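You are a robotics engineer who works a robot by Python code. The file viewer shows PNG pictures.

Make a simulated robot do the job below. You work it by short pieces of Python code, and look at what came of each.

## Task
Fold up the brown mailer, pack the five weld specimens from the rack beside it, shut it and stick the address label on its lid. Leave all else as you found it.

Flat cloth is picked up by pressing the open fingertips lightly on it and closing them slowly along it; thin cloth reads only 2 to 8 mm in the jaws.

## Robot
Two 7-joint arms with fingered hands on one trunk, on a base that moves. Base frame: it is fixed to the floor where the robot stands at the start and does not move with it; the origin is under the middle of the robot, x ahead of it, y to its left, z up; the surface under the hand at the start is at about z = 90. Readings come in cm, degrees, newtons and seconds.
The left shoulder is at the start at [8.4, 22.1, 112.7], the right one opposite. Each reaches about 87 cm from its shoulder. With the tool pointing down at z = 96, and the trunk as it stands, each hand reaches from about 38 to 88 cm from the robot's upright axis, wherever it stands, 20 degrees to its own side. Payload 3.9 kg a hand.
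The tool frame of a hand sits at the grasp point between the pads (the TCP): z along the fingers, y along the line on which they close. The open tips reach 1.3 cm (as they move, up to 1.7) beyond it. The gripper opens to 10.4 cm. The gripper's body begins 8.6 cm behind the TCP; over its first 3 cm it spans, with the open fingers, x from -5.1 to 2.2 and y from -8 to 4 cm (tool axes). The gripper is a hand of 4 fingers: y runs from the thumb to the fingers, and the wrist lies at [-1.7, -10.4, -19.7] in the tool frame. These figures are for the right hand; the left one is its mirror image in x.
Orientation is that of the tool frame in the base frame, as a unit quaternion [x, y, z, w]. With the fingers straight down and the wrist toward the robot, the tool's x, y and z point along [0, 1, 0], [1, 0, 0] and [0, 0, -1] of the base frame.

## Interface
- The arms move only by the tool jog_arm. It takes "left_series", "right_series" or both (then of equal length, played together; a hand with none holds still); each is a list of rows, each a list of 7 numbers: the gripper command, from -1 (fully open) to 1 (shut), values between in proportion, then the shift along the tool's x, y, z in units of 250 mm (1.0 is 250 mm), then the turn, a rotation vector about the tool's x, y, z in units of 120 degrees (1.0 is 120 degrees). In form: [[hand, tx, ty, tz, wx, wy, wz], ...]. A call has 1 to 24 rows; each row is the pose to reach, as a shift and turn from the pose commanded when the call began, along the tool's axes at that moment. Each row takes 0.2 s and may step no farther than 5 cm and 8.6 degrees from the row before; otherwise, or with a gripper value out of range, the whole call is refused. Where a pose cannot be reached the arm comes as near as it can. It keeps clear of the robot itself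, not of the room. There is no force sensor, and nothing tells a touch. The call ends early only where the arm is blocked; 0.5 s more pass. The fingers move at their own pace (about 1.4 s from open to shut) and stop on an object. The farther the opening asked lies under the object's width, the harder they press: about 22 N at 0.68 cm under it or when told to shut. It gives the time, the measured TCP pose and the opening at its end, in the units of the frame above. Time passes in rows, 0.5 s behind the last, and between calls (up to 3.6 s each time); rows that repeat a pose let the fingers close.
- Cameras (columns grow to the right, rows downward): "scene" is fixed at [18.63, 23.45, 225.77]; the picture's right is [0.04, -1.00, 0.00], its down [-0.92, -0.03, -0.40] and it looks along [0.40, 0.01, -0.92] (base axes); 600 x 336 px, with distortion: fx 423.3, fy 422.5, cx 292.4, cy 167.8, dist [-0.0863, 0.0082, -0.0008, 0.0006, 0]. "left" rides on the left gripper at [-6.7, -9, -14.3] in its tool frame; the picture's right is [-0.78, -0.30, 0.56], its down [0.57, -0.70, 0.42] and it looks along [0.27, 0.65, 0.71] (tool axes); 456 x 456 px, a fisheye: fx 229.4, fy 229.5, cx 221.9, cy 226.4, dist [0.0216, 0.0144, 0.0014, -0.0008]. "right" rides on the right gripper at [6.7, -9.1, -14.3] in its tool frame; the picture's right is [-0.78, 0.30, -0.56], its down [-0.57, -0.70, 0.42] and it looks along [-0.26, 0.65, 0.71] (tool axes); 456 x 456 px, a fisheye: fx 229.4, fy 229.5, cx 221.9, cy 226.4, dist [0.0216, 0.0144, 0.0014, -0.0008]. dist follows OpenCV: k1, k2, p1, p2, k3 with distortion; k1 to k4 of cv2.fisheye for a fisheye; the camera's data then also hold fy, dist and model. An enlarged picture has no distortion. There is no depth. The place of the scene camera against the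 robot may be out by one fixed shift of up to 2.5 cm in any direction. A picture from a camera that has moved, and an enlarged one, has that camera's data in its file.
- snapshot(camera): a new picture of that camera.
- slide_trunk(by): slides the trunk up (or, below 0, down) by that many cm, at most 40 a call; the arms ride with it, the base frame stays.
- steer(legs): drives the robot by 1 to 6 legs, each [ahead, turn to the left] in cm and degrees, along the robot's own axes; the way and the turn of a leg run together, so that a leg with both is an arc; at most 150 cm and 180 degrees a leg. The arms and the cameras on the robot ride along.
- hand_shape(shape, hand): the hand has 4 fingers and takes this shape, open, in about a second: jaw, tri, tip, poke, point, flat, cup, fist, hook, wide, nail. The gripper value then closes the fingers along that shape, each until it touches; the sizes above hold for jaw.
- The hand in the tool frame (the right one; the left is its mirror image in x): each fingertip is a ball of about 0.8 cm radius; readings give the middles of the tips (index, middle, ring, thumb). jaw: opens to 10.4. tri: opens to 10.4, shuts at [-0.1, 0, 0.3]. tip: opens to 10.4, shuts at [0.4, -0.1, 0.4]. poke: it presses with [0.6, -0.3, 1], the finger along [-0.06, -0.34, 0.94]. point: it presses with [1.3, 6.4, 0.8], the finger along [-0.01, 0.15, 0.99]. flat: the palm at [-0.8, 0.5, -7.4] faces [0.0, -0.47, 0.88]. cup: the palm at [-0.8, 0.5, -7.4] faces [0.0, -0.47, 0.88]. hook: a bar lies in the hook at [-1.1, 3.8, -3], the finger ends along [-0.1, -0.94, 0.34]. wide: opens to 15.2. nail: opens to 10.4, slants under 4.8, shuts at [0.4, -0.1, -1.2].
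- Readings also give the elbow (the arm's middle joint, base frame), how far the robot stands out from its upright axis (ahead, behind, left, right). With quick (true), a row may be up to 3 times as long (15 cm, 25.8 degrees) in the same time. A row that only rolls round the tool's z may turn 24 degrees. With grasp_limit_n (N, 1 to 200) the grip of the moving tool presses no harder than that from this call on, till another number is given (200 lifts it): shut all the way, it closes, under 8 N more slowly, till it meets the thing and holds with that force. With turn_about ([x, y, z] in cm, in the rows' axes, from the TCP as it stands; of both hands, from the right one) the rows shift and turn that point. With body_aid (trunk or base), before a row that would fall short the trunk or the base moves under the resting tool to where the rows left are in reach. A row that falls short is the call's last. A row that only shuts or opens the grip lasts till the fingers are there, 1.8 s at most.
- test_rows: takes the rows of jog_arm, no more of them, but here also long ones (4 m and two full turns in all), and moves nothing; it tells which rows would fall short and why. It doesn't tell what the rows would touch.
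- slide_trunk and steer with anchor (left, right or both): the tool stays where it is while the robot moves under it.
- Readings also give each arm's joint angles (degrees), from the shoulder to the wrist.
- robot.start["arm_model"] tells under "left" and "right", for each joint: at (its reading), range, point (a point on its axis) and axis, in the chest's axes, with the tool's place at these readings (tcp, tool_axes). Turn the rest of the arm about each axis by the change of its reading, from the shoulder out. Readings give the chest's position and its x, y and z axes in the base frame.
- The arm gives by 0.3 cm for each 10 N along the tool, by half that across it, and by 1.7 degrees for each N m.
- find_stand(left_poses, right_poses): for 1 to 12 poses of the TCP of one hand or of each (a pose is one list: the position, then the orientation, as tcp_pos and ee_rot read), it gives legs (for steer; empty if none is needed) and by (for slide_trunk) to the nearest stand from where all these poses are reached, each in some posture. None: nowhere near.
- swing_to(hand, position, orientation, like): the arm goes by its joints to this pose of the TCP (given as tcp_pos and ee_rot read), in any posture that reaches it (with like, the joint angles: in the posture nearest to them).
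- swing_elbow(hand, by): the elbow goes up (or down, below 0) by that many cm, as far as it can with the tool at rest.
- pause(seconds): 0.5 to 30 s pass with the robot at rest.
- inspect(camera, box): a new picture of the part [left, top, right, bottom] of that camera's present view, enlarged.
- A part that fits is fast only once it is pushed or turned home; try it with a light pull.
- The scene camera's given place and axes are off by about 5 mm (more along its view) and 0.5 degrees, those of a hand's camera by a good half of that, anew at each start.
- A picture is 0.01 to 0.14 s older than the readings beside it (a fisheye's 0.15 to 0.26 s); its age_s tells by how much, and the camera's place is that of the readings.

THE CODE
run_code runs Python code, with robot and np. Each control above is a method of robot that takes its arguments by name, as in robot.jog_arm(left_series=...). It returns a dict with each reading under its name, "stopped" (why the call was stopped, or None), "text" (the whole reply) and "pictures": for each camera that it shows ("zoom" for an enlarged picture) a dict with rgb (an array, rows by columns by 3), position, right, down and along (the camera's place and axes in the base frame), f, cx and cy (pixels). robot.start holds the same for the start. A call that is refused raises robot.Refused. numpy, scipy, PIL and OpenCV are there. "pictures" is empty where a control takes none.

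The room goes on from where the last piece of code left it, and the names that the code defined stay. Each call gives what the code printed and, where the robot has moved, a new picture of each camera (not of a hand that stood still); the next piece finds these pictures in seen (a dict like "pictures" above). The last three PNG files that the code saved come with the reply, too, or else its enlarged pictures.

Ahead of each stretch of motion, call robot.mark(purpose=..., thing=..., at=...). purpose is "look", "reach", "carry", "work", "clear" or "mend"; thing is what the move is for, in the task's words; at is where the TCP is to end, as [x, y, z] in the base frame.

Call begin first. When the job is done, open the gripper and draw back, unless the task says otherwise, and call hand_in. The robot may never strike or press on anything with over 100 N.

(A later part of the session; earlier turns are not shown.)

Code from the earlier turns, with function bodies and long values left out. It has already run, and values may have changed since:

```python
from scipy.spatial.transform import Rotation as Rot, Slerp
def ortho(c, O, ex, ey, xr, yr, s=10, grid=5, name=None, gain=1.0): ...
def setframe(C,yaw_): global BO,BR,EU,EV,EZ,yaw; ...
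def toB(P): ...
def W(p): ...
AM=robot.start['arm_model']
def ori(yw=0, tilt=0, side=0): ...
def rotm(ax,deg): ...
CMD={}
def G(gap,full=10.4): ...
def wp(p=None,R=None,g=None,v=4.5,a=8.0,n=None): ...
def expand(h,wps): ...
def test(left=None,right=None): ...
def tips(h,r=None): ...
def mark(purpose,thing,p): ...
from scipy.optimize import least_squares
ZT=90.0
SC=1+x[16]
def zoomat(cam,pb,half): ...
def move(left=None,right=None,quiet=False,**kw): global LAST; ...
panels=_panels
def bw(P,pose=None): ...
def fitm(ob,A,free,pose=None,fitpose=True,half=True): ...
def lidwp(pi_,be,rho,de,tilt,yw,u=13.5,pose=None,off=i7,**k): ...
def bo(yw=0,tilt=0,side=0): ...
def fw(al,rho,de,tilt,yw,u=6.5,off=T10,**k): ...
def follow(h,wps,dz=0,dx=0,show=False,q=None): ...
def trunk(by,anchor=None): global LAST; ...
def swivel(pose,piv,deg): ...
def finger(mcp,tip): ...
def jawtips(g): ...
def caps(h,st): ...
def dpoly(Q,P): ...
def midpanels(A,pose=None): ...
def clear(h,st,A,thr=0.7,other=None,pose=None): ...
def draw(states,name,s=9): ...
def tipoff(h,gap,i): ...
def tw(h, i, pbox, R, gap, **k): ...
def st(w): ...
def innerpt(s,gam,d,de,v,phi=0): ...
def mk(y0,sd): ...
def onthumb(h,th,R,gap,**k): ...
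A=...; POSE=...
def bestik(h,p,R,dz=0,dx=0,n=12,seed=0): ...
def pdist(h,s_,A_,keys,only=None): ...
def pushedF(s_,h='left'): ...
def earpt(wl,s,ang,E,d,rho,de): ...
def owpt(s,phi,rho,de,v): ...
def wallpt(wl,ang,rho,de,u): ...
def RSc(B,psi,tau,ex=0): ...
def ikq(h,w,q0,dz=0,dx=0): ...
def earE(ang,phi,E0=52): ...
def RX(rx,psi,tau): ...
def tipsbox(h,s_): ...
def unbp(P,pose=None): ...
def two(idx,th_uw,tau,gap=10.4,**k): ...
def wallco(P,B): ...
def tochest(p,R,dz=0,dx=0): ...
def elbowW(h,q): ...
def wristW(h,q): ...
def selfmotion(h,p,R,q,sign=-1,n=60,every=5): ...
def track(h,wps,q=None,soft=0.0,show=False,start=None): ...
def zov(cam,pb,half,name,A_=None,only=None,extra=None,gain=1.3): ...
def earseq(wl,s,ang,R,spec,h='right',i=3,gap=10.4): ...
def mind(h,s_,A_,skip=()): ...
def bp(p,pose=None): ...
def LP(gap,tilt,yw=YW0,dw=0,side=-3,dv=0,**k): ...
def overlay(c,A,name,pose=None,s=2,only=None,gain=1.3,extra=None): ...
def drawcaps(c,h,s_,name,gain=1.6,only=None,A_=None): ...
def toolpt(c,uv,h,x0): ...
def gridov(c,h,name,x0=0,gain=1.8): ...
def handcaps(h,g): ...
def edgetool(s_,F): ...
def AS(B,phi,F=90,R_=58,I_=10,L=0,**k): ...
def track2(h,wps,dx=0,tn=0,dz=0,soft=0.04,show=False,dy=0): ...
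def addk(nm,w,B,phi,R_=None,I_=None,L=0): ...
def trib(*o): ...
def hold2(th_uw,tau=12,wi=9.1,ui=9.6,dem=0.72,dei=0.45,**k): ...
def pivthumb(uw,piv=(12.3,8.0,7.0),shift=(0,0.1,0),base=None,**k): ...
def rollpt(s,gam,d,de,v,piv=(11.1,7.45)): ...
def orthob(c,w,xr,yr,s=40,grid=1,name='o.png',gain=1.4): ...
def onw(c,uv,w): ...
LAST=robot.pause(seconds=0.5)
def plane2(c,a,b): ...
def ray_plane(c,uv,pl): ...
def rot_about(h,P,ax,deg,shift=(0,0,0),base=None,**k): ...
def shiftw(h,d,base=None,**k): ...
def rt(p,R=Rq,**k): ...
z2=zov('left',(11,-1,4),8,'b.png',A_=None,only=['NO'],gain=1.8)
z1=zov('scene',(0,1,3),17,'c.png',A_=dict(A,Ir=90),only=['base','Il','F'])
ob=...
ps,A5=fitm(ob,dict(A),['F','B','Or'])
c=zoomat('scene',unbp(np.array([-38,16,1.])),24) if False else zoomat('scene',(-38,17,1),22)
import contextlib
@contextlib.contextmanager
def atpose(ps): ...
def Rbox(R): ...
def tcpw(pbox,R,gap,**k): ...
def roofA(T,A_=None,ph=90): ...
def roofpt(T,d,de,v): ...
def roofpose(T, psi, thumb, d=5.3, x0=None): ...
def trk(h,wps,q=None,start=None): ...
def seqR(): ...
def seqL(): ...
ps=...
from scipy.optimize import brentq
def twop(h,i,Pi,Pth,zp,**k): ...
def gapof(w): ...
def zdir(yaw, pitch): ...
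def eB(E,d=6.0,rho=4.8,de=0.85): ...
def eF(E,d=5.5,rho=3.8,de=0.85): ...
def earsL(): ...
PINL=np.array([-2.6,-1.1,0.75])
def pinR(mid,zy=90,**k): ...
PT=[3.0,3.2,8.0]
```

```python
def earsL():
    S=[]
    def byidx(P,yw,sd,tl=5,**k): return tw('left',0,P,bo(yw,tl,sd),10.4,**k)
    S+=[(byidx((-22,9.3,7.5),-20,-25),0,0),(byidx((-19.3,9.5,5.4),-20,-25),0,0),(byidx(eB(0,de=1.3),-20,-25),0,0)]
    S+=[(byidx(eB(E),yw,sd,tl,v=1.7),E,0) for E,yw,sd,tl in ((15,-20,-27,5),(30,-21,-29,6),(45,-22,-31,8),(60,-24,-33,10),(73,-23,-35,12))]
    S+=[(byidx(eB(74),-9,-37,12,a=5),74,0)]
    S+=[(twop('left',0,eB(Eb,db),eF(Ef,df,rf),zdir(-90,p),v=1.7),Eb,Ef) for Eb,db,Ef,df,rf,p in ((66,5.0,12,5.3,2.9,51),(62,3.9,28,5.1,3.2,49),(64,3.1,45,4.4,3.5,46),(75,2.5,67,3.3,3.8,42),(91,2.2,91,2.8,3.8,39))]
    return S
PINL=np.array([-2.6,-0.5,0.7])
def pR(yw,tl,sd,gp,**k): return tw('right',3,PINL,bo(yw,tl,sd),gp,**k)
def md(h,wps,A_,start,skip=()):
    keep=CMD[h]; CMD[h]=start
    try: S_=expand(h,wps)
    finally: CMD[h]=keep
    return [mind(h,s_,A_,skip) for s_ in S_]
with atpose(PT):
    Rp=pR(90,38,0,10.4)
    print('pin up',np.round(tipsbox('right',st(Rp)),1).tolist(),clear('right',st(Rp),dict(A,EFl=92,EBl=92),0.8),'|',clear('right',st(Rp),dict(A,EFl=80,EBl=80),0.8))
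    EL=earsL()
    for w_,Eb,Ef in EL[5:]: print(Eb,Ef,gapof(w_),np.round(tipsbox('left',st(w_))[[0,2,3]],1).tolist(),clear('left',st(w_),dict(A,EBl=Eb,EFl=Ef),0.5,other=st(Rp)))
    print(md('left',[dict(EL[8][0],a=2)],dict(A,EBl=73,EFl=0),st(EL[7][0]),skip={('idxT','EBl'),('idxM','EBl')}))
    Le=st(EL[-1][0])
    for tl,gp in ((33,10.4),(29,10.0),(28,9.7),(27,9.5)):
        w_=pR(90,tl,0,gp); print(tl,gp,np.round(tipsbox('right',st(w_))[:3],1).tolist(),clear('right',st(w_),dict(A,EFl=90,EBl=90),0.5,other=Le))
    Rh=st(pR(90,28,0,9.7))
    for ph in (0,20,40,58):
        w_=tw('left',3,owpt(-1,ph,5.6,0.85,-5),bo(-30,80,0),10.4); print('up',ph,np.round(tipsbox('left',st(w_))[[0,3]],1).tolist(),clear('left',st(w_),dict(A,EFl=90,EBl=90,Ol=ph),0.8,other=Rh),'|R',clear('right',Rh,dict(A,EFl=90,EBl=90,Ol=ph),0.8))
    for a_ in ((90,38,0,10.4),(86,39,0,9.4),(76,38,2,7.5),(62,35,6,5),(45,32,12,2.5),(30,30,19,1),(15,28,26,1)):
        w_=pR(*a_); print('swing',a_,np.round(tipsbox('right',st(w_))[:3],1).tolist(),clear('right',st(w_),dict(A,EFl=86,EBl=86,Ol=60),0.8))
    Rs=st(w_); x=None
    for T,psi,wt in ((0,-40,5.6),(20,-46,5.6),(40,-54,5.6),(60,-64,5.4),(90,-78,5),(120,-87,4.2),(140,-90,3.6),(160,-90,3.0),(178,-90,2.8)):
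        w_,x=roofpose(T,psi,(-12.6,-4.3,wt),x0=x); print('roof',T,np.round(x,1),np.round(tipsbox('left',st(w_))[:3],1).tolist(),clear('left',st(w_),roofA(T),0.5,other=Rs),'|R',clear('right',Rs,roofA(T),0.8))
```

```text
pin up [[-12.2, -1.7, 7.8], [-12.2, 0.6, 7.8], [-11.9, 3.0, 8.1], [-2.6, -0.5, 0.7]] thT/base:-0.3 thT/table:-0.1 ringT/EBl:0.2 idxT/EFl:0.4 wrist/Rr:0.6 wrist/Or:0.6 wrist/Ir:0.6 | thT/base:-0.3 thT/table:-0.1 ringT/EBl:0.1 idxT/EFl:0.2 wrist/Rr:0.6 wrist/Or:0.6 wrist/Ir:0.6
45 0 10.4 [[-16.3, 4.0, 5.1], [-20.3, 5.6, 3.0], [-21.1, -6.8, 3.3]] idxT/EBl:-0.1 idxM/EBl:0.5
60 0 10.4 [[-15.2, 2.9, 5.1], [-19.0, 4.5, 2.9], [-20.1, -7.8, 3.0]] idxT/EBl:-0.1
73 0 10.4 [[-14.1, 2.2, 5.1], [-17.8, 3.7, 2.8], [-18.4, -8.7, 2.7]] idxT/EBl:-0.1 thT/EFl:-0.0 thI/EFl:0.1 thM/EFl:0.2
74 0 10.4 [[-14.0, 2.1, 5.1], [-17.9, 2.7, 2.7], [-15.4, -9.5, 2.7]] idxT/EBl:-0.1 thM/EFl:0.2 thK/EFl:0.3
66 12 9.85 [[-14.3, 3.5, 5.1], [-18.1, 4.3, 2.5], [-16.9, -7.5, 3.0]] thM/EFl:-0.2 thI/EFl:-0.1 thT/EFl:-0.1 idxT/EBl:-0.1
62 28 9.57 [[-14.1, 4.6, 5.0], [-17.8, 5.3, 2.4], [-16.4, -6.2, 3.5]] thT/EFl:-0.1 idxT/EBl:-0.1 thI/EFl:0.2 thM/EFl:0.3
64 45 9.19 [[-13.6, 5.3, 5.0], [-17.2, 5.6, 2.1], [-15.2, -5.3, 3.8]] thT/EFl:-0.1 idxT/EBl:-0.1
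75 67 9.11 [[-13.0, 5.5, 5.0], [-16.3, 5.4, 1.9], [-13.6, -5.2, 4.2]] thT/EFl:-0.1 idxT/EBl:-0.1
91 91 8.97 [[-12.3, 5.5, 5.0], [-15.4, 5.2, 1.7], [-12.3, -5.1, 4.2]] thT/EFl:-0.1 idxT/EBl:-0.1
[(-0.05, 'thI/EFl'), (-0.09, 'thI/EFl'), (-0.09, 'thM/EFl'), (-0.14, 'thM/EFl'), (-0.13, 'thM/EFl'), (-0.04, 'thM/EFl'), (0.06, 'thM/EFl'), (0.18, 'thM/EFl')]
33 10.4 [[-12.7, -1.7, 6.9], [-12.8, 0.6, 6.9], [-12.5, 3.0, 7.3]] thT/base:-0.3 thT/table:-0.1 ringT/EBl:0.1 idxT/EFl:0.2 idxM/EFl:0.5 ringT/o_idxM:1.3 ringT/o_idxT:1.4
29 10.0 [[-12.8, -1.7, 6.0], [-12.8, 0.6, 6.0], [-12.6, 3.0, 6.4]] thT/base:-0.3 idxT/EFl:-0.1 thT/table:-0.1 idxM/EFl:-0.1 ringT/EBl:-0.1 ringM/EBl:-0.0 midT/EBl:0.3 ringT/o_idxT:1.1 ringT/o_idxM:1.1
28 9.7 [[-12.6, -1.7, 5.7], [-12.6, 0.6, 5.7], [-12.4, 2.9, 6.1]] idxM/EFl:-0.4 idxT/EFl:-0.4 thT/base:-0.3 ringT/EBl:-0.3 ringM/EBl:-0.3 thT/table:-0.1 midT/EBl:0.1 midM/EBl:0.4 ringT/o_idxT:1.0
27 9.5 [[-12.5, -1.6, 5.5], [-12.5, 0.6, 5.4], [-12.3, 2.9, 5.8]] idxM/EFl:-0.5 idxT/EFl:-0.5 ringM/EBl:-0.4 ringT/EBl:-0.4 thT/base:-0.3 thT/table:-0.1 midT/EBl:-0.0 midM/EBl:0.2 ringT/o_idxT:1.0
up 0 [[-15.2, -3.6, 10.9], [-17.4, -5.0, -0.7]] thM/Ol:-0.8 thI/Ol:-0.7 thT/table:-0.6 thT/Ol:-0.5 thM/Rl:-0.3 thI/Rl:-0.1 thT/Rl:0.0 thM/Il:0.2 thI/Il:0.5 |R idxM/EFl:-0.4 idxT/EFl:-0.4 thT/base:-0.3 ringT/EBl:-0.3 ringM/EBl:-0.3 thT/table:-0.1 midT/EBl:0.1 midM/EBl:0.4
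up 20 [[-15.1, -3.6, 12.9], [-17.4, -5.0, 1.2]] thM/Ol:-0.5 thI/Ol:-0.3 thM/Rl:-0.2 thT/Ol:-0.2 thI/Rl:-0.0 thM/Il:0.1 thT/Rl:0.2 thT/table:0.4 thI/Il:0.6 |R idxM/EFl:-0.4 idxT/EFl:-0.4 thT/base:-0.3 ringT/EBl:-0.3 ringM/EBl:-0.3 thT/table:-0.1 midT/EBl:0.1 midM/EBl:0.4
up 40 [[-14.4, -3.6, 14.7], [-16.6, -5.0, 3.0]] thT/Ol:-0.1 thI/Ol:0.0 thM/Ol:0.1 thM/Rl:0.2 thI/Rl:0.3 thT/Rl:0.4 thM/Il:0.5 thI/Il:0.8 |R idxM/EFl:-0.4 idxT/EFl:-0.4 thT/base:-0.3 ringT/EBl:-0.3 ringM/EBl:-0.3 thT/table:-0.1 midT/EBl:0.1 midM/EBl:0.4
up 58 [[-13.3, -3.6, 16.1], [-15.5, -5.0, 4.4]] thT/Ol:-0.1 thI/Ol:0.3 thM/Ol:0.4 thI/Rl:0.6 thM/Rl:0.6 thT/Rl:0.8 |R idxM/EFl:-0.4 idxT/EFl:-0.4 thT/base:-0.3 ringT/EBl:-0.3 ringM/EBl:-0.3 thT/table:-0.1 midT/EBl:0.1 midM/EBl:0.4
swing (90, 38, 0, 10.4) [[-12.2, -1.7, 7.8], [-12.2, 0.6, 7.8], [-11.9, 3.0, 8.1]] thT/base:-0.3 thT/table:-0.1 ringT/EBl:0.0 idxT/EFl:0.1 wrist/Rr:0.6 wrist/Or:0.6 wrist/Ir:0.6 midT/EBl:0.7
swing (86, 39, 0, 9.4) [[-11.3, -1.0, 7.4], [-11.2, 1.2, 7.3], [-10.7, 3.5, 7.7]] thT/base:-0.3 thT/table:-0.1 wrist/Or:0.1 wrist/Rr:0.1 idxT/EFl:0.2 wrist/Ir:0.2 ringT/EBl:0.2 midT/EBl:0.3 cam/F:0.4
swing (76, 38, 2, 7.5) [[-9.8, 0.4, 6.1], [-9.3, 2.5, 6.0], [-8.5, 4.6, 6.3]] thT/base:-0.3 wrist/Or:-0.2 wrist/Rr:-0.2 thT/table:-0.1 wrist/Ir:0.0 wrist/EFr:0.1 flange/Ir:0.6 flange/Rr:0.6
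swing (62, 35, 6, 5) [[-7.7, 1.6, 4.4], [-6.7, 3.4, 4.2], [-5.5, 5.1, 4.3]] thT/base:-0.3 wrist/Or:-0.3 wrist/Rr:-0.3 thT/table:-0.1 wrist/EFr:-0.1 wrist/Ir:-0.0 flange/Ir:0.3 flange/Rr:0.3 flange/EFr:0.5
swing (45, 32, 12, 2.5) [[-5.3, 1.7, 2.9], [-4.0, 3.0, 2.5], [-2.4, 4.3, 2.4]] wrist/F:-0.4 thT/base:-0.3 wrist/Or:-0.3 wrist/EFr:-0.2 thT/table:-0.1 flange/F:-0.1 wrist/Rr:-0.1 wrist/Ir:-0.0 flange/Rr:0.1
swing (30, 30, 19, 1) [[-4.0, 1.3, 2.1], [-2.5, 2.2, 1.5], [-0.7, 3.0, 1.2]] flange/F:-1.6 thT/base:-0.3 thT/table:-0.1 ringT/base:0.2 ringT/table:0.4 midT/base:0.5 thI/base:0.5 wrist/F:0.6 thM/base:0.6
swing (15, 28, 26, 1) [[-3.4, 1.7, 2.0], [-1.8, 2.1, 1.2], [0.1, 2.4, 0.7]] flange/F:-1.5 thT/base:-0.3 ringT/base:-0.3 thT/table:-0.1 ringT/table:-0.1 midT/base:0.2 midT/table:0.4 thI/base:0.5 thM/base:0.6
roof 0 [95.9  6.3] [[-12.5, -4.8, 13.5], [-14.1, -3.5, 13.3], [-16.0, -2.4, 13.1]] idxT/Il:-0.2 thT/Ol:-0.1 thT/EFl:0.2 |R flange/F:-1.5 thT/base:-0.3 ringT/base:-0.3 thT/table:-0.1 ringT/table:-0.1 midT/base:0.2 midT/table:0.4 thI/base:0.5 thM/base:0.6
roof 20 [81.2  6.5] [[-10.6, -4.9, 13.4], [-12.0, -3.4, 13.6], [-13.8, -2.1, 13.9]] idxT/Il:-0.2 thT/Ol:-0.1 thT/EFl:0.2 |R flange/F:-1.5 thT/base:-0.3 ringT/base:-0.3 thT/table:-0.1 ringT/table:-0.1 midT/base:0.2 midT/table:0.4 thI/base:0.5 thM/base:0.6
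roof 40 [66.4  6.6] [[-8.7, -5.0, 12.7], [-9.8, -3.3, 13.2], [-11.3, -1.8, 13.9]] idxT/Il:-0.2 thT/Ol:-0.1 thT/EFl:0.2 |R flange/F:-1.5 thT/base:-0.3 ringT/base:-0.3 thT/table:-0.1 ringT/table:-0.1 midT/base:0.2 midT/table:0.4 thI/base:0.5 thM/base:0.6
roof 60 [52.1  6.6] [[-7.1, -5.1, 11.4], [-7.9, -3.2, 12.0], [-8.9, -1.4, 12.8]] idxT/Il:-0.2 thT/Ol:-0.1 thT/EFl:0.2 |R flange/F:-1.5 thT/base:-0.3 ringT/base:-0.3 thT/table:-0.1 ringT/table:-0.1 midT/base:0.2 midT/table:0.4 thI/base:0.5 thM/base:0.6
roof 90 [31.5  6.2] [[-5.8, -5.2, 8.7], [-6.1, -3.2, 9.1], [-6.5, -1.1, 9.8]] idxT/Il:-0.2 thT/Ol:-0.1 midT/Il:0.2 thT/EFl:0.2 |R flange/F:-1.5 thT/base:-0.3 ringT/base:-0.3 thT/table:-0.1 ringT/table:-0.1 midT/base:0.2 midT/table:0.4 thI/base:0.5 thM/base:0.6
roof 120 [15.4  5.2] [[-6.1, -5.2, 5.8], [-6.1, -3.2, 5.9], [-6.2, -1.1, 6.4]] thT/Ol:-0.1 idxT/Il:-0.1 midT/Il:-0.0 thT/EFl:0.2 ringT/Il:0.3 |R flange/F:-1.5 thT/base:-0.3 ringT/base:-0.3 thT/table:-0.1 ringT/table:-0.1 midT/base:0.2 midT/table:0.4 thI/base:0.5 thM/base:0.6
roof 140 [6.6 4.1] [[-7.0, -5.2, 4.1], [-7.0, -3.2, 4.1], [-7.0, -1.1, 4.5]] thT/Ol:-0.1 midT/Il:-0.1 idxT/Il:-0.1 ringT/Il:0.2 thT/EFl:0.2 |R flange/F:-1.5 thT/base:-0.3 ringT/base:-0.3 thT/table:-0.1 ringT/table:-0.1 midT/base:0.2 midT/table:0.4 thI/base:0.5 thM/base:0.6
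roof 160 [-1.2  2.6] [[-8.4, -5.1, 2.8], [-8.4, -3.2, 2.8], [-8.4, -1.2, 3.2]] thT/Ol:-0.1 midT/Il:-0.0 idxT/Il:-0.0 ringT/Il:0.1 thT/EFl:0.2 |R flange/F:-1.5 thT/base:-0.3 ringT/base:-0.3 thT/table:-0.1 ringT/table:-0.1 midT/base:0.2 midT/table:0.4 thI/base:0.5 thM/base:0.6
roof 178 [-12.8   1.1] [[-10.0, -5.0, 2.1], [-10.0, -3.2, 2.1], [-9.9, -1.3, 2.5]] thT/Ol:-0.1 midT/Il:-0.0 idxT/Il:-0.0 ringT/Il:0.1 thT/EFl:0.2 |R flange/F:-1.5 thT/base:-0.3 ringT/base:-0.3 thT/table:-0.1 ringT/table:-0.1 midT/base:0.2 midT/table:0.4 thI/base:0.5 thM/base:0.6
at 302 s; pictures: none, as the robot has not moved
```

```python
from scipy.spatial.transform import Slerp
def slerp(Ra,Rb_,t): return Ra@Rot.from_rotvec(Rot.from_matrix(Ra.T@Rb_).as_rotvec()*t).as_matrix()
PT=[3.0,2.3,8.0]
R0r=CMD['right'][1]; Rg=bo(90,5,0); p0=unbp(CMD['right'][0]); print(p0)
RA=[tcpw(p0+[4.2,0,0.8],R0r,10.4),tcpw(p0+[7.5,-1.5,2],slerp(R0r,Rg,0.1),10.4),tcpw((22.5,1,15.5),slerp(R0r,Rg,0.33),9),tcpw((17.5,-0.8,15),slerp(R0r,Rg,0.68),7),tcpw((12.3,-0.8,11),Rg,5),tcpw((11.4,-0.8,4.8),Rg,4.2,v=3.2)]
print(md('right',RA,A,CMD['right']))
o,q=track('right',RA,soft=0.04,show=True); print(o)
with atpose(PT): hov=earsL()[0][0]
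l0=unbp(CMD['left'][0]); print(l0)
LA=[tcpw(l0+[-2,0,5],CMD['left'][1],6.6),wp(np.array([-8,-1,15.]),slerp(CMD['left'][1],hov['R'],0.3),G(8)),wp(np.array([-21,0,14.]),slerp(CMD['left'][1],hov['R'],0.8),-1.),wp(hov['p']+[-1.5,0,3],hov['R'],-1.)]
print(hov['p'],md('left',LA,A,CMD['left'])); print(track2('left',LA))
for t in np.linspace(0,1,6):
    ps=list(np.array(POSE)*(1-t)+np.array(PT)*t); print(np.round(ps,1),clear('left',st(LA[-1]),A,2.5,pose=ps), np.round(bp(panels(A)['Il'][[1,2]],ps)[:,:2],1).tolist())
```

```text
[12.63  5.85 12.23]
[(2.66, 'idxT/Dr'), (1.77, 'idxT/Dr'), (0.86, 'idxT/Dr'), (-0.34, 'idxT/Dr'), (0.99, 'midT/Dr'), (2.35, 'midT/Dr'), (1.7, 'ringT/Dr'), (0.78, 'ringM/Dr'), (0.41, 'ringP/Dr'), (0.6, 'ringP/Dr'), (1.55, 'ringP/Dr'), (2.12, 'palm/Dr'), (2.58, 'palm/Dr'), (3.45, 'palm/Dr'), (3.05, 'midT/Ir'), (1.39, 'midT/Ir'), (1.57, 'thT/Or')]
[ 30 107 -92 129  79  50  68] 0.0
[ 29 111 -92 130  73  51  69] 0.0
[ 27 114 -93 130  67  52  70] 0.0
[ 27 117 -92 131  62  51  68] 0.0
[ 26 121 -92 132  56  50  66] 0.0
[ 25 125 -91 133  51  49  64] 0.0
[ 26 125 -89 134  48  45  62] 0.0
[ 27 126 -87 136  45  41  60] 0.0
[ 27 126 -85 137  42  36  59] 0.0
[ 28 127 -82 139  39  32  58] 0.0
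[ 28 126 -79 140  35  27  57] 0.0
[ 28 124 -76 140  29  21  58] 0.0
[ 24 120 -69 138  19  15  63] 0.0
[ 11 116 -53 134  -2  12  79] 0.0
[ -3 106 -29 125 -52  19 123] 0.0
[  2  98 -35 121 -64  22 131] 0.0
[  5  92 -40 117 -71  22 133] 0.0
[15, 14, 14, 13, 12, 11, 10, 8, 7, 5, 4, 4, 6, 10, 19, 23, 27]
[ 6.91 -5.59  6.21]
[-22.53   2.83   6.94] [(1.46, 'thT/F'), (3.8, 'thT/F'), (4.9, 'ringT/F'), (5.09, 'ringT/F'), (5.67, 'ringT/F'), (4.96, 'ringT/F'), (4.96, 'ringT/EFl'), (5.5, 'midT/EFl'), (4.45, 'midT/EFl'), (3.78, 'idxT/EFl')]
[33, 30, 28, 23, 18, 14, 10, 8, 7, 11, 16]
[ -1.2   5.7 -28.5]  [[-28.4, 12.7], [-21.9, 24.7]]
[ -0.3   5.  -21.2]  [[-28.3, 8.5], [-23.3, 21.3]]
[  0.5   4.3 -13.9]  [[-27.6, 4.2], [-24.3, 17.5]]
[ 1.3  3.7 -6.6]  [[-26.6, -0.0], [-25.0, 13.6]]
[2.2 3.  0.7]  [[-25.0, -4.2], [-25.2, 9.5]]
[3.  2.3 8. ]  [[-23.1, -8.3], [-25.0, 5.3]]
at 302 s; pictures: none, as the robot has not moved
```

```python
RA=[tcpw(p0+[4.4,0.2,0.6],R0r,10.4),tcpw(p0+[8.6,-0.3,1.4],slerp(R0r,Rg,0.06),10.4),tcpw((23,0.6,15),slerp(R0r,Rg,0.33),9),tcpw((17.5,-1.0,14.5),slerp(R0r,Rg,0.68),7),tcpw((12.3,-0.8,11),Rg,5),tcpw((11.4,-0.8,4.8),Rg,3.6,v=3.2)]
print(min(md('right',RA,A,CMD['right'])))
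test(left=LA,right=RA)
mark('reach','mailer right wall, to turn the mailer',RA[-1]['p'])
move(left=LA,right=RA)
print(np.round(unbp(tips('right')),2).tolist())
z1=zov('scene',(0,1,3),19,'a.png',A_=A,only=['base','Il','F','Rr'])
z3=zov('right',(11,-1,5),8,'b.png',A_=None,only=['NO'],gain=1.8)
```

```text
(0.74, 'ringP/Dr')
17 rows: every row is in reach
left fingertips at the last pose, as now bent (base frame): [[44.6, 34.7, 100.5], [44.4, 36.6, 99.6], [44.1, 38.7, 98.9], [36.5, 34.1, 99.5]]
right fingertips at the last pose, as now bent (base frame): [[48.8, 9.5, 95.2], [51.1, 9.2, 95.0], [53.5, 8.9, 95.3], [48.5, -2.5, 94.2]]
t 309.0
 left p[-24.13   2.71  10.19] err[-0.1  -0.12  0.25] rot[ 0.51 -0.06  0.29] gap 9.4 q[11, 54, -32, 129, 45, -51, 42]
    tool tips [[-1.19, 5.89, 0.27], [1.06, 5.89, 0.37], [3.43, 5.94, 0.08], [-0.01, -6.02, 0.1]]
    box tips [[-21.98, 8.28, 10.97], [-23.93, 8.7, 9.93], [-26.15, 9.19, 9.19], [-25.08, -3.2, 9.57]]
 right p[ 8.36 -0.37  5.05] err[-0.18  0.13  0.21] rot[-0.04 -0.17  0.33] gap 3.53 q[12, 94, -48, 118, -68, 20, 131]
    tool tips [[0.88, 2.62, 0.51], [-1.09, 2.61, 0.37], [-3.25, 2.6, 0.02], [0.04, -2.57, 0.27]]
    box tips [[5.6, 0.11, 4.76], [6.55, 1.83, 4.9], [7.6, 3.72, 5.25], [10.58, -1.6, 4.56]]
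[[8.55, -1.66, 4.72], [8.56, 0.29, 4.86], [8.59, 2.43, 5.21], [13.7, -0.8, 4.53]]
at 310 s; pictures: scene, right, left, a.png, b.png
```

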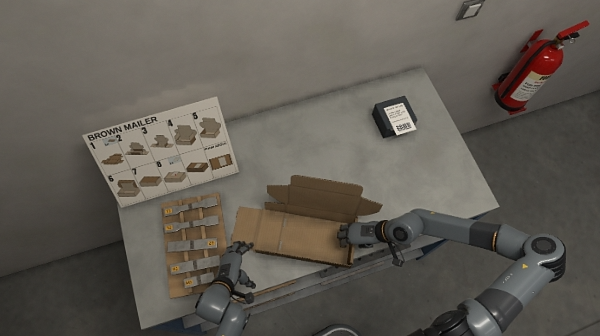

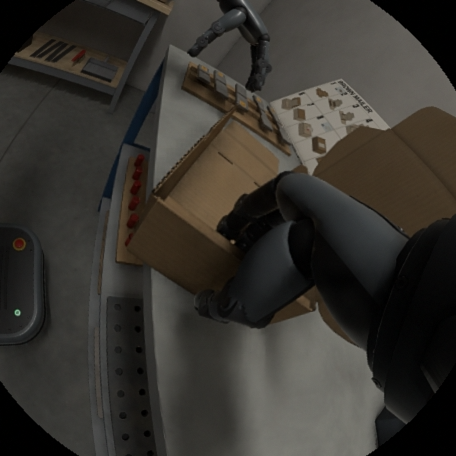

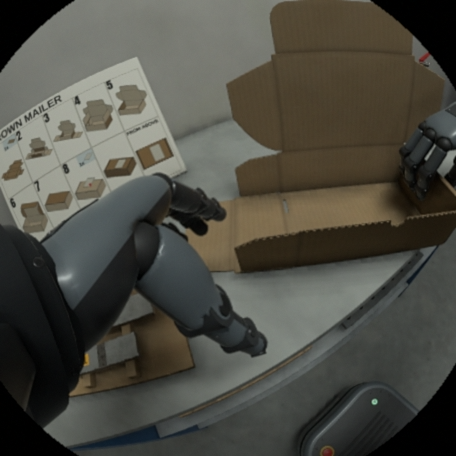

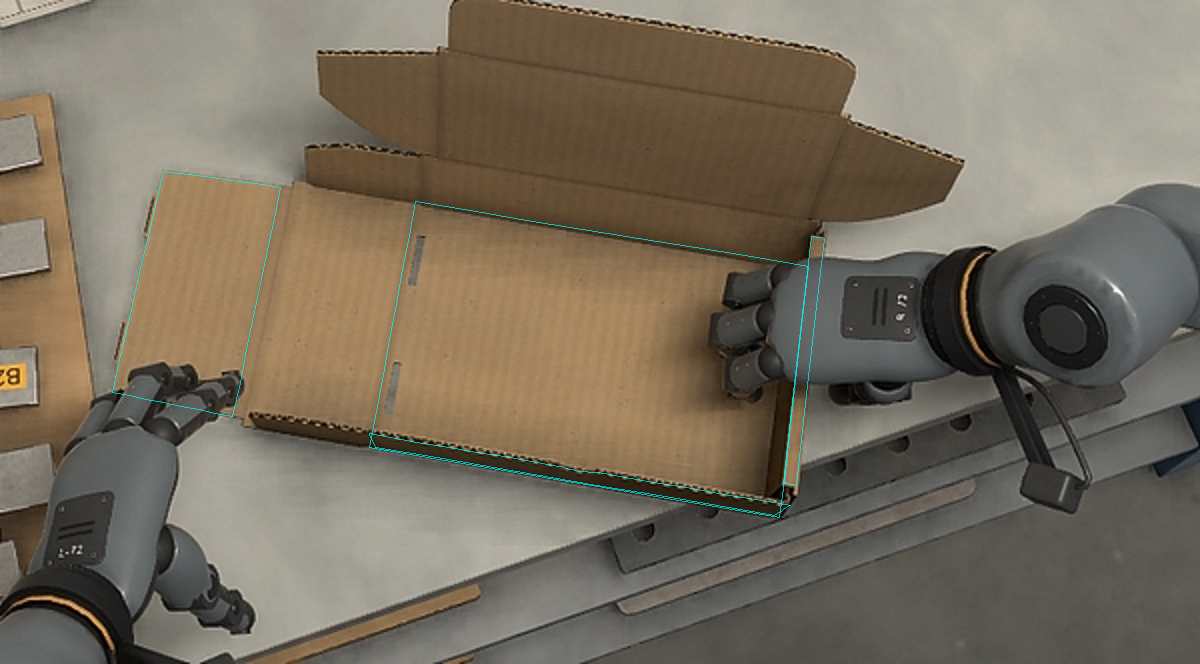

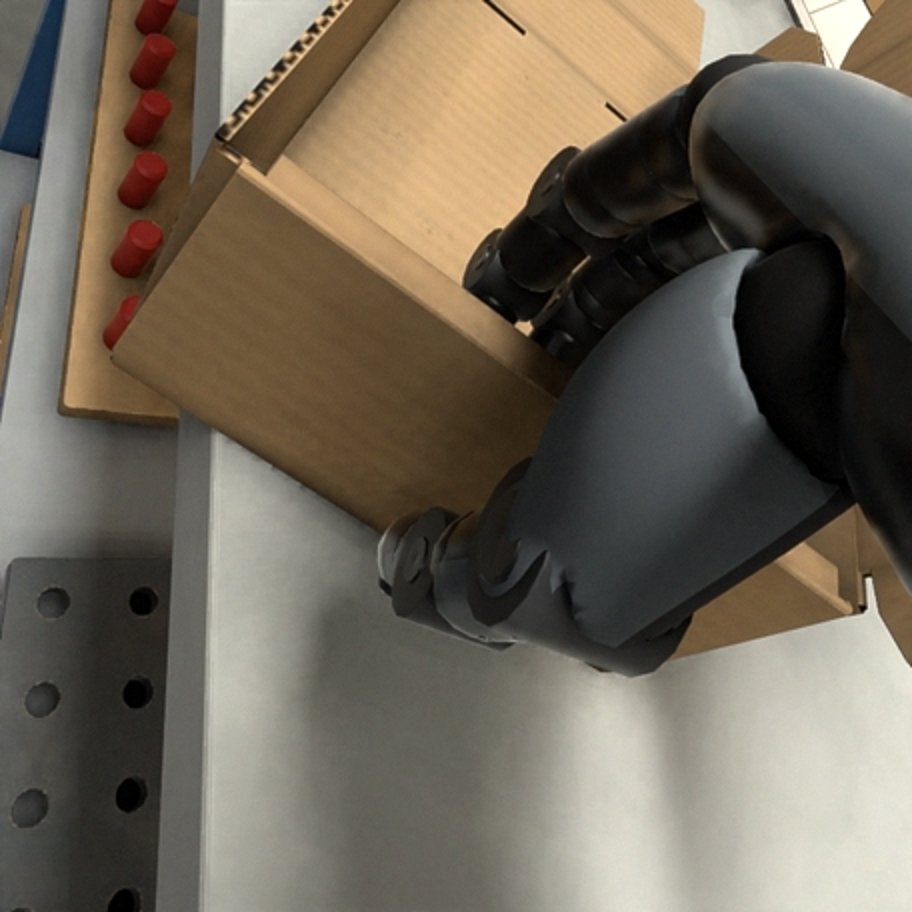

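```python
P0=list(POSE)
def carry(h,P0,P1,n=6,lift=0.0,**k):
    p0,R0_,g0=CMD[h]; q=unbp(p0,P0); out=[]
    for t in np.linspace(0,1,n+1)[1:]:
        s=t**0.8; ps=[P0[0]+(P1[0]-P0[0])*s,P0[1]+(P1[1]-P0[1])*t,P0[2]+(P1[2]-P0[2])*t]
        p=bp(q,ps); p[2]=p0[2]+(lift if t<1 else 0)
        out.append(wp(p,rotm([0,0,1],ps[2]-P0[2])@R0_,None,**k))
    return out
mark('carry','mailer',bp((11.4,-0.8,4.8),PT))
move(right=[wp(g=G(1.5)),wp(g=1.0)],grasp_limit_n=10)
Cw=carry('right',P0,PT,n=8,v=2.5,a=5)
print(track2('right',Cw))
move(right=Cw)
POSE[:]=PT
z1=zov('scene',(-4,1,3),19,'a.png',A_=A,only=['base','Il','F','Rr','EBl','EFl','Dl'])
z2=zov('left',(-17,0,3),12,'b.png',A_=A,only=['base','Il','Ol','EBl','EFl','Dl'],gain=1.5)
```

```text
t 312.4
 left p[-24.13   2.72  10.19] err[-0.1  -0.11  0.25] rot[ 0.51 -0.06  0.29] gap 9.4 q[11, 54, -32, 129, 45, -51, 42]
    tool tips [[-1.19, 5.89, 0.27], [1.06, 5.89, 0.37], [3.43, 5.94, 0.08], [-0.01, -6.02, 0.1]]
    box tips [[-21.98, 8.29, 10.97], [-23.93, 8.71, 9.93], [-26.15, 9.2, 9.19], [-25.08, -3.19, 9.57]]
 right p[ 8.45 -0.3   5.07] err[-0.09  0.2   0.23] rot[-0.04 -0.17  0.33] gap 0.6 q[12, 94, -48, 118, -68, 20, 131]
    tool tips [[0.73, 0.9, 0.44], [-1.18, 0.86, 0.4], [-3.0, 0.69, 0.09], [-0.03, -1.26, 0.31]]
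    box tips [[7.28, -0.5, 4.71], [8.22, 1.16, 4.74], [9.25, 2.67, 5.04], [9.55, -0.85, 4.66]]
[26, 28, 31, 34, 37, 40, 44, 47, 50]
t 315.1
 left p[-24.11   2.73  10.19] err[-0.08 -0.1   0.25] rot[0.4  0.13 0.26] gap 9.4 q[11, 54, -32, 129, 45, -51, 42]
    tool tips [[-1.19, 5.89, 0.27], [1.06, 5.89, 0.37], [3.43, 5.94, 0.08], [-0.01, -6.02, 0.1]]
    box tips [[-21.96, 8.29, 10.95], [-23.92, 8.72, 9.91], [-26.14, 9.21, 9.19], [-25.07, -3.19, 9.59]]
 right p[14.43  3.26  4.95] err[-0.06  0.16  0.11] rot[-0.1   0.11  0.32] gap 0.46 q[16, 81, -42, 93, -53, 61, 83]
    tool tips [[0.81, 1.01, 0.54], [-1.12, 0.73, 0.25], [-3.01, 0.66, 0.04], [0.09, -1.15, 0.27]]
    box tips [[13.51, 2.31, 4.5], [13.53, 4.26, 4.76], [13.34, 6.14, 4.96], [15.56, 3.33, 4.58]]
at 316 s; pictures: scene, right, a.png, b.png
```

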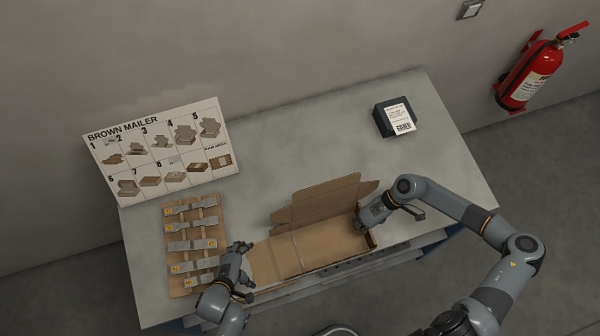

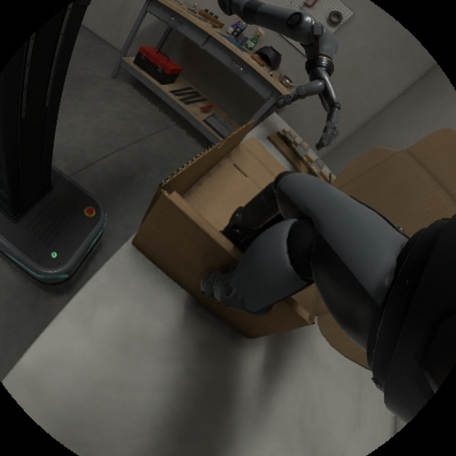

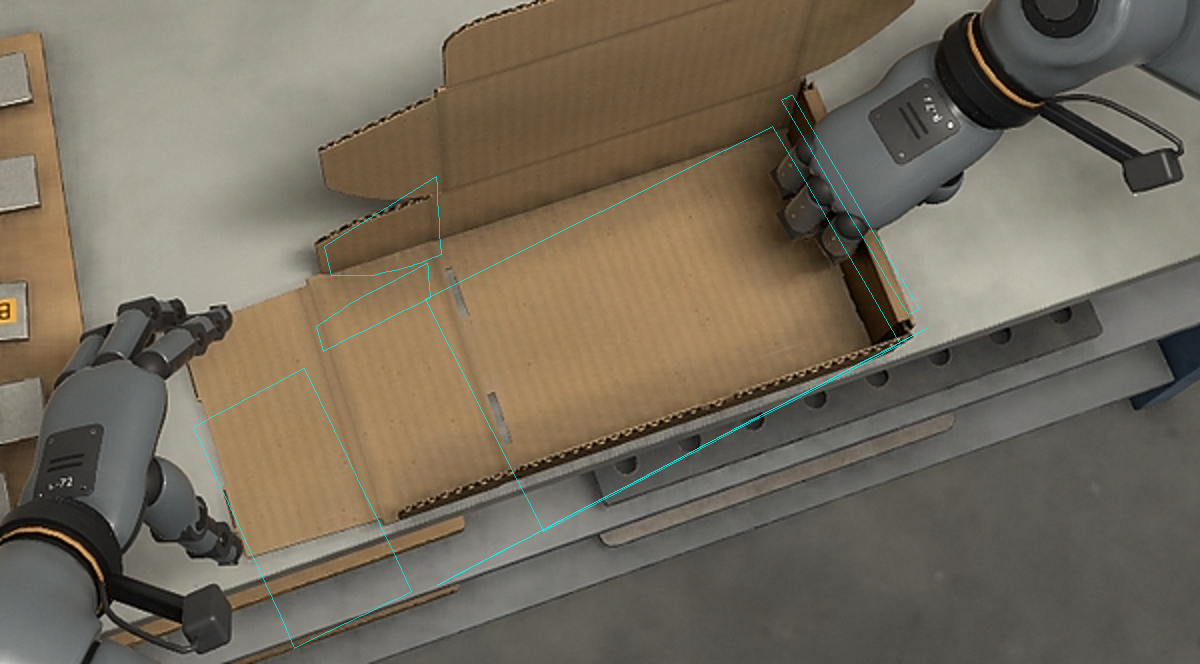

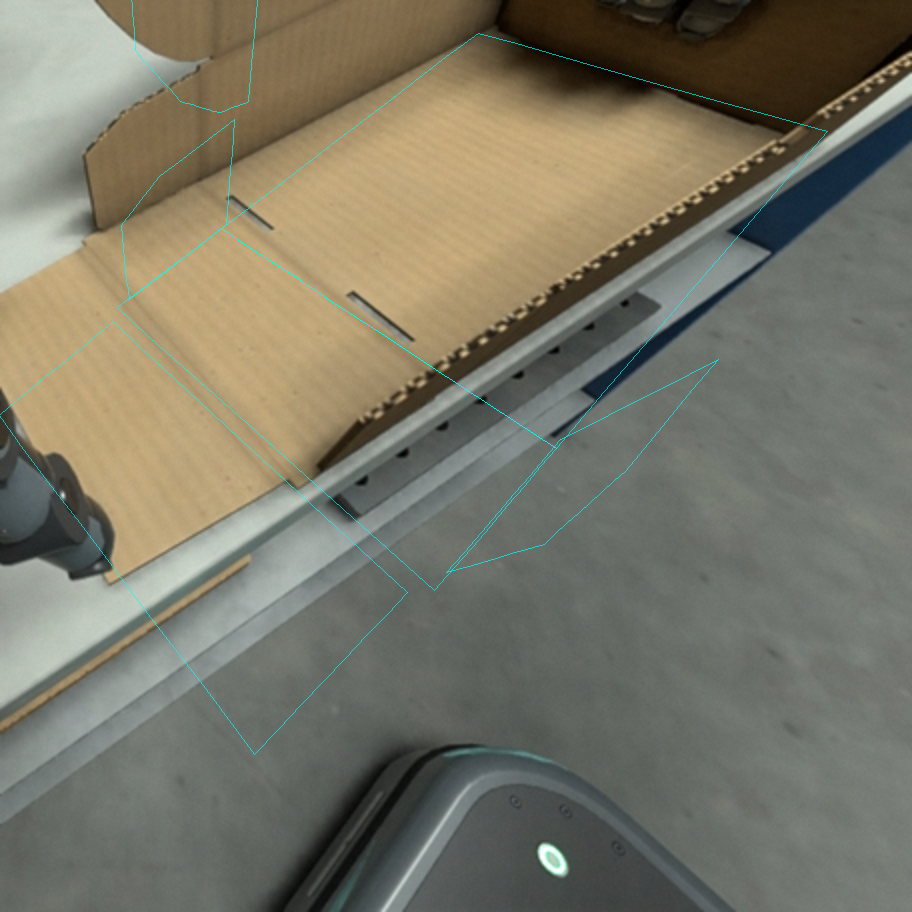

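```python
ob=[(z1,'slotl1',None,(457,292)),(z1,'slotl-1',None,(500,418)),(z1,'Il',1,(248,556)),(z1,'Ol',2,(307,281)),(z1,'Ol',1,(384,523)),
    (z1,'EFl',2,(399,516)),(z1,'EBl',2,(316,246)),(z2,'slotl1',None,(250,212)),(z2,'slotl-1',None,(380,317)),(z2,'Il',1,(110,582)),(z2,'Ol',2,(83,241)),(z2,'Ol',1,(300,487))]
ps,A5=fitm(ob,dict(A),['F','B']); POSE[:]=ps
za=zov('scene',(10.5,-3,3),6,'a.png',A_=A5,only=['slotr1','slotr-1','Rr'],gain=1.7)
zb=zov('left',(10.5,0,2),8,'b.png',A_=A5,only=['slotr1','slotr-1'],gain=2.2)
zc=zov('right',(11,-5,5),5,'c.png',A_=None,only=['NO'],gain=2.2)
print(np.round(unbp(tips('right')),2).tolist())
```

```text
pose [ 3.22  3.91 -0.64] {'F': 81.6, 'B': 87.6} res [0.08 0.08 0.05 0.24 0.03 0.06 0.16 0.13 0.06 0.19 0.19 0.03]
[[10.22, -1.47, 4.47], [10.22, 0.46, 4.73], [10.01, 2.33, 4.92], [12.24, -0.43, 4.54]]
at 320 s; pictures: a.png, b.png, c.png
```

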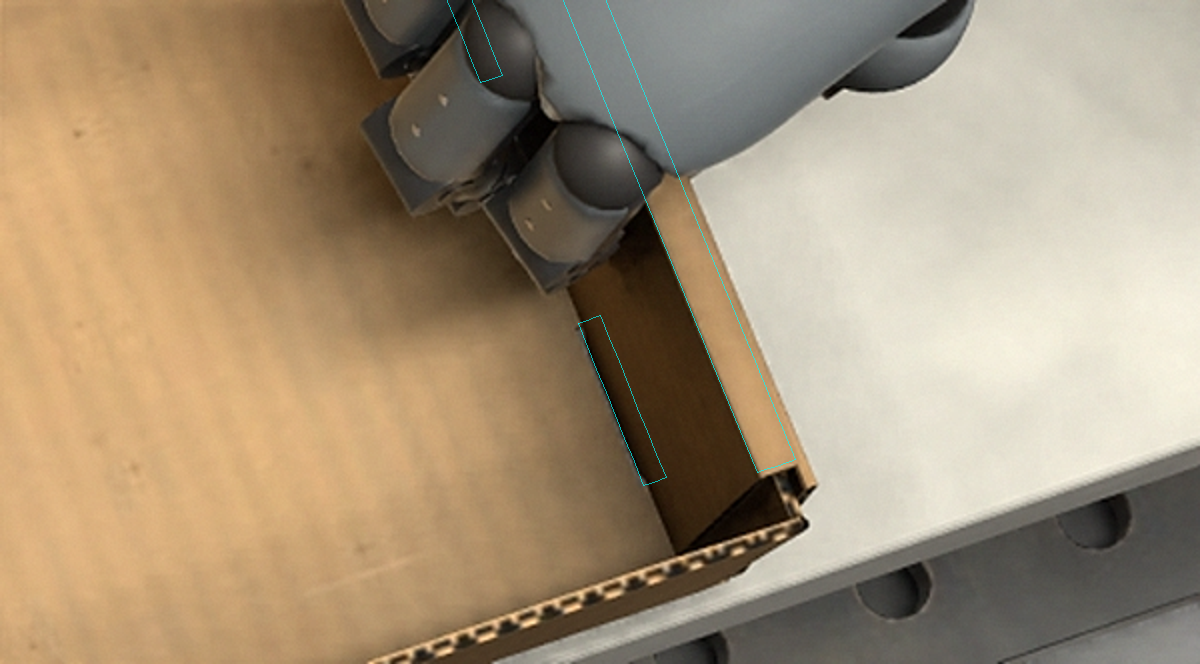

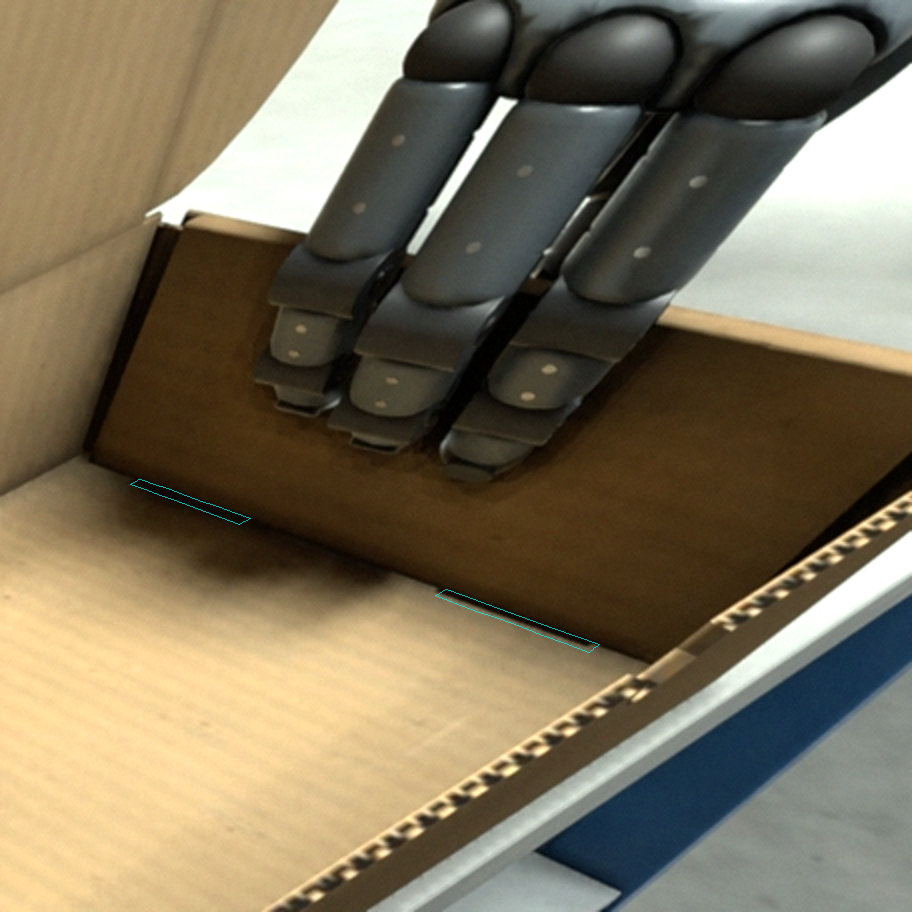

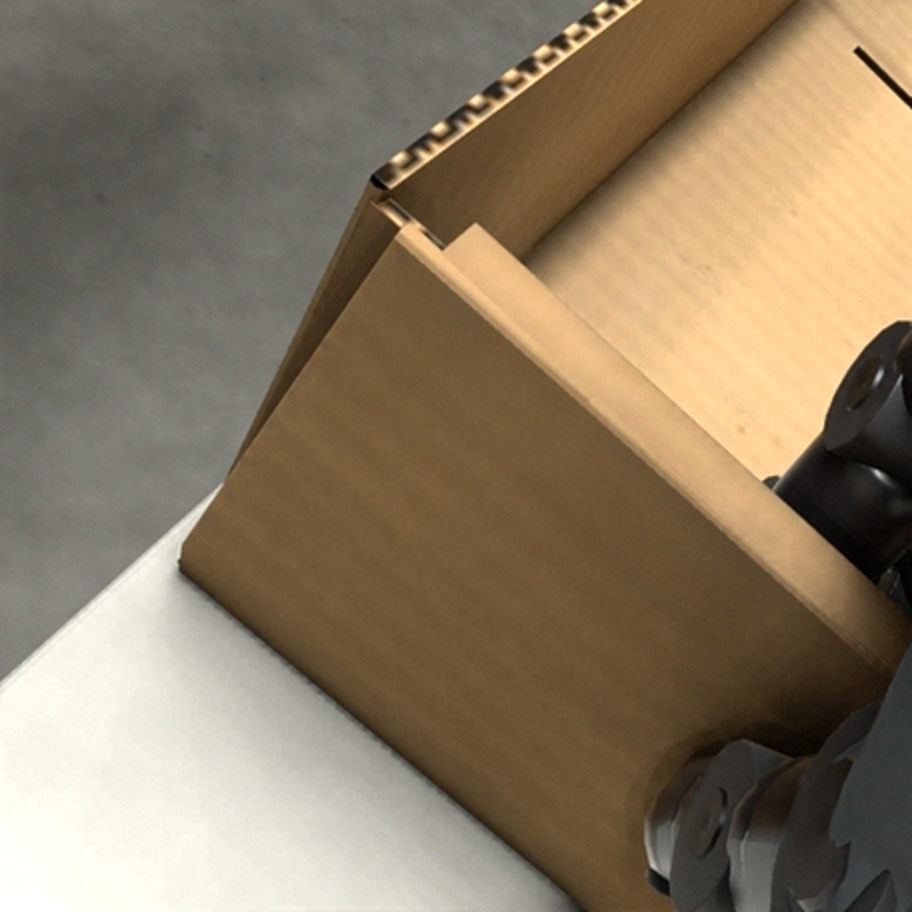

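```python
A.update(F=83)
Cw=[wp(CMD['right'][0]+[0,-0.1,0],rotm([0,0,1],9)@CMD['right'][1],None,a=3)]
mark('carry','mailer',Cw[-1]['p'])
move(right=Cw)
POSE[:]=PT
z1=zov('scene',(-4,1,3),19,'a.png',A_=A,only=['NO'])
z2=zov('left',(-15,0,3),13,'b.png',A_=A,only=['NO'],gain=1.5)
```

```text
t 320.6
 left p[-24.13   2.7   10.19] err[-0.09 -0.13  0.25] rot[0.4  0.13 0.26] gap 9.4 q[11, 54, -32, 129, 45, -51, 42]
    tool tips [[-1.19, 5.89, 0.27], [1.06, 5.89, 0.37], [3.43, 5.94, 0.08], [-0.01, -6.02, 0.1]]
    box tips [[-21.97, 8.27, 10.95], [-23.93, 8.69, 9.91], [-26.15, 9.18, 9.19], [-25.08, -3.21, 9.59]]
 right p[14.32  3.2   4.9 ] err[-0.17  0.2   0.06] rot[-0.31  0.1   0.19] gap 0.46 q[20, 78, -44, 90, -55, 68, 78]
    tool tips [[0.8, 1.01, 0.39], [-1.12, 0.8, 0.44], [-3.05, 0.54, 0.02], [0.09, -1.15, 0.27]]
    box tips [[13.57, 2.12, 4.61], [13.19, 4.02, 4.53], [12.91, 5.95, 4.91], [15.42, 3.44, 4.53]]
at 321 s; pictures: scene, right, a.png, b.png
```

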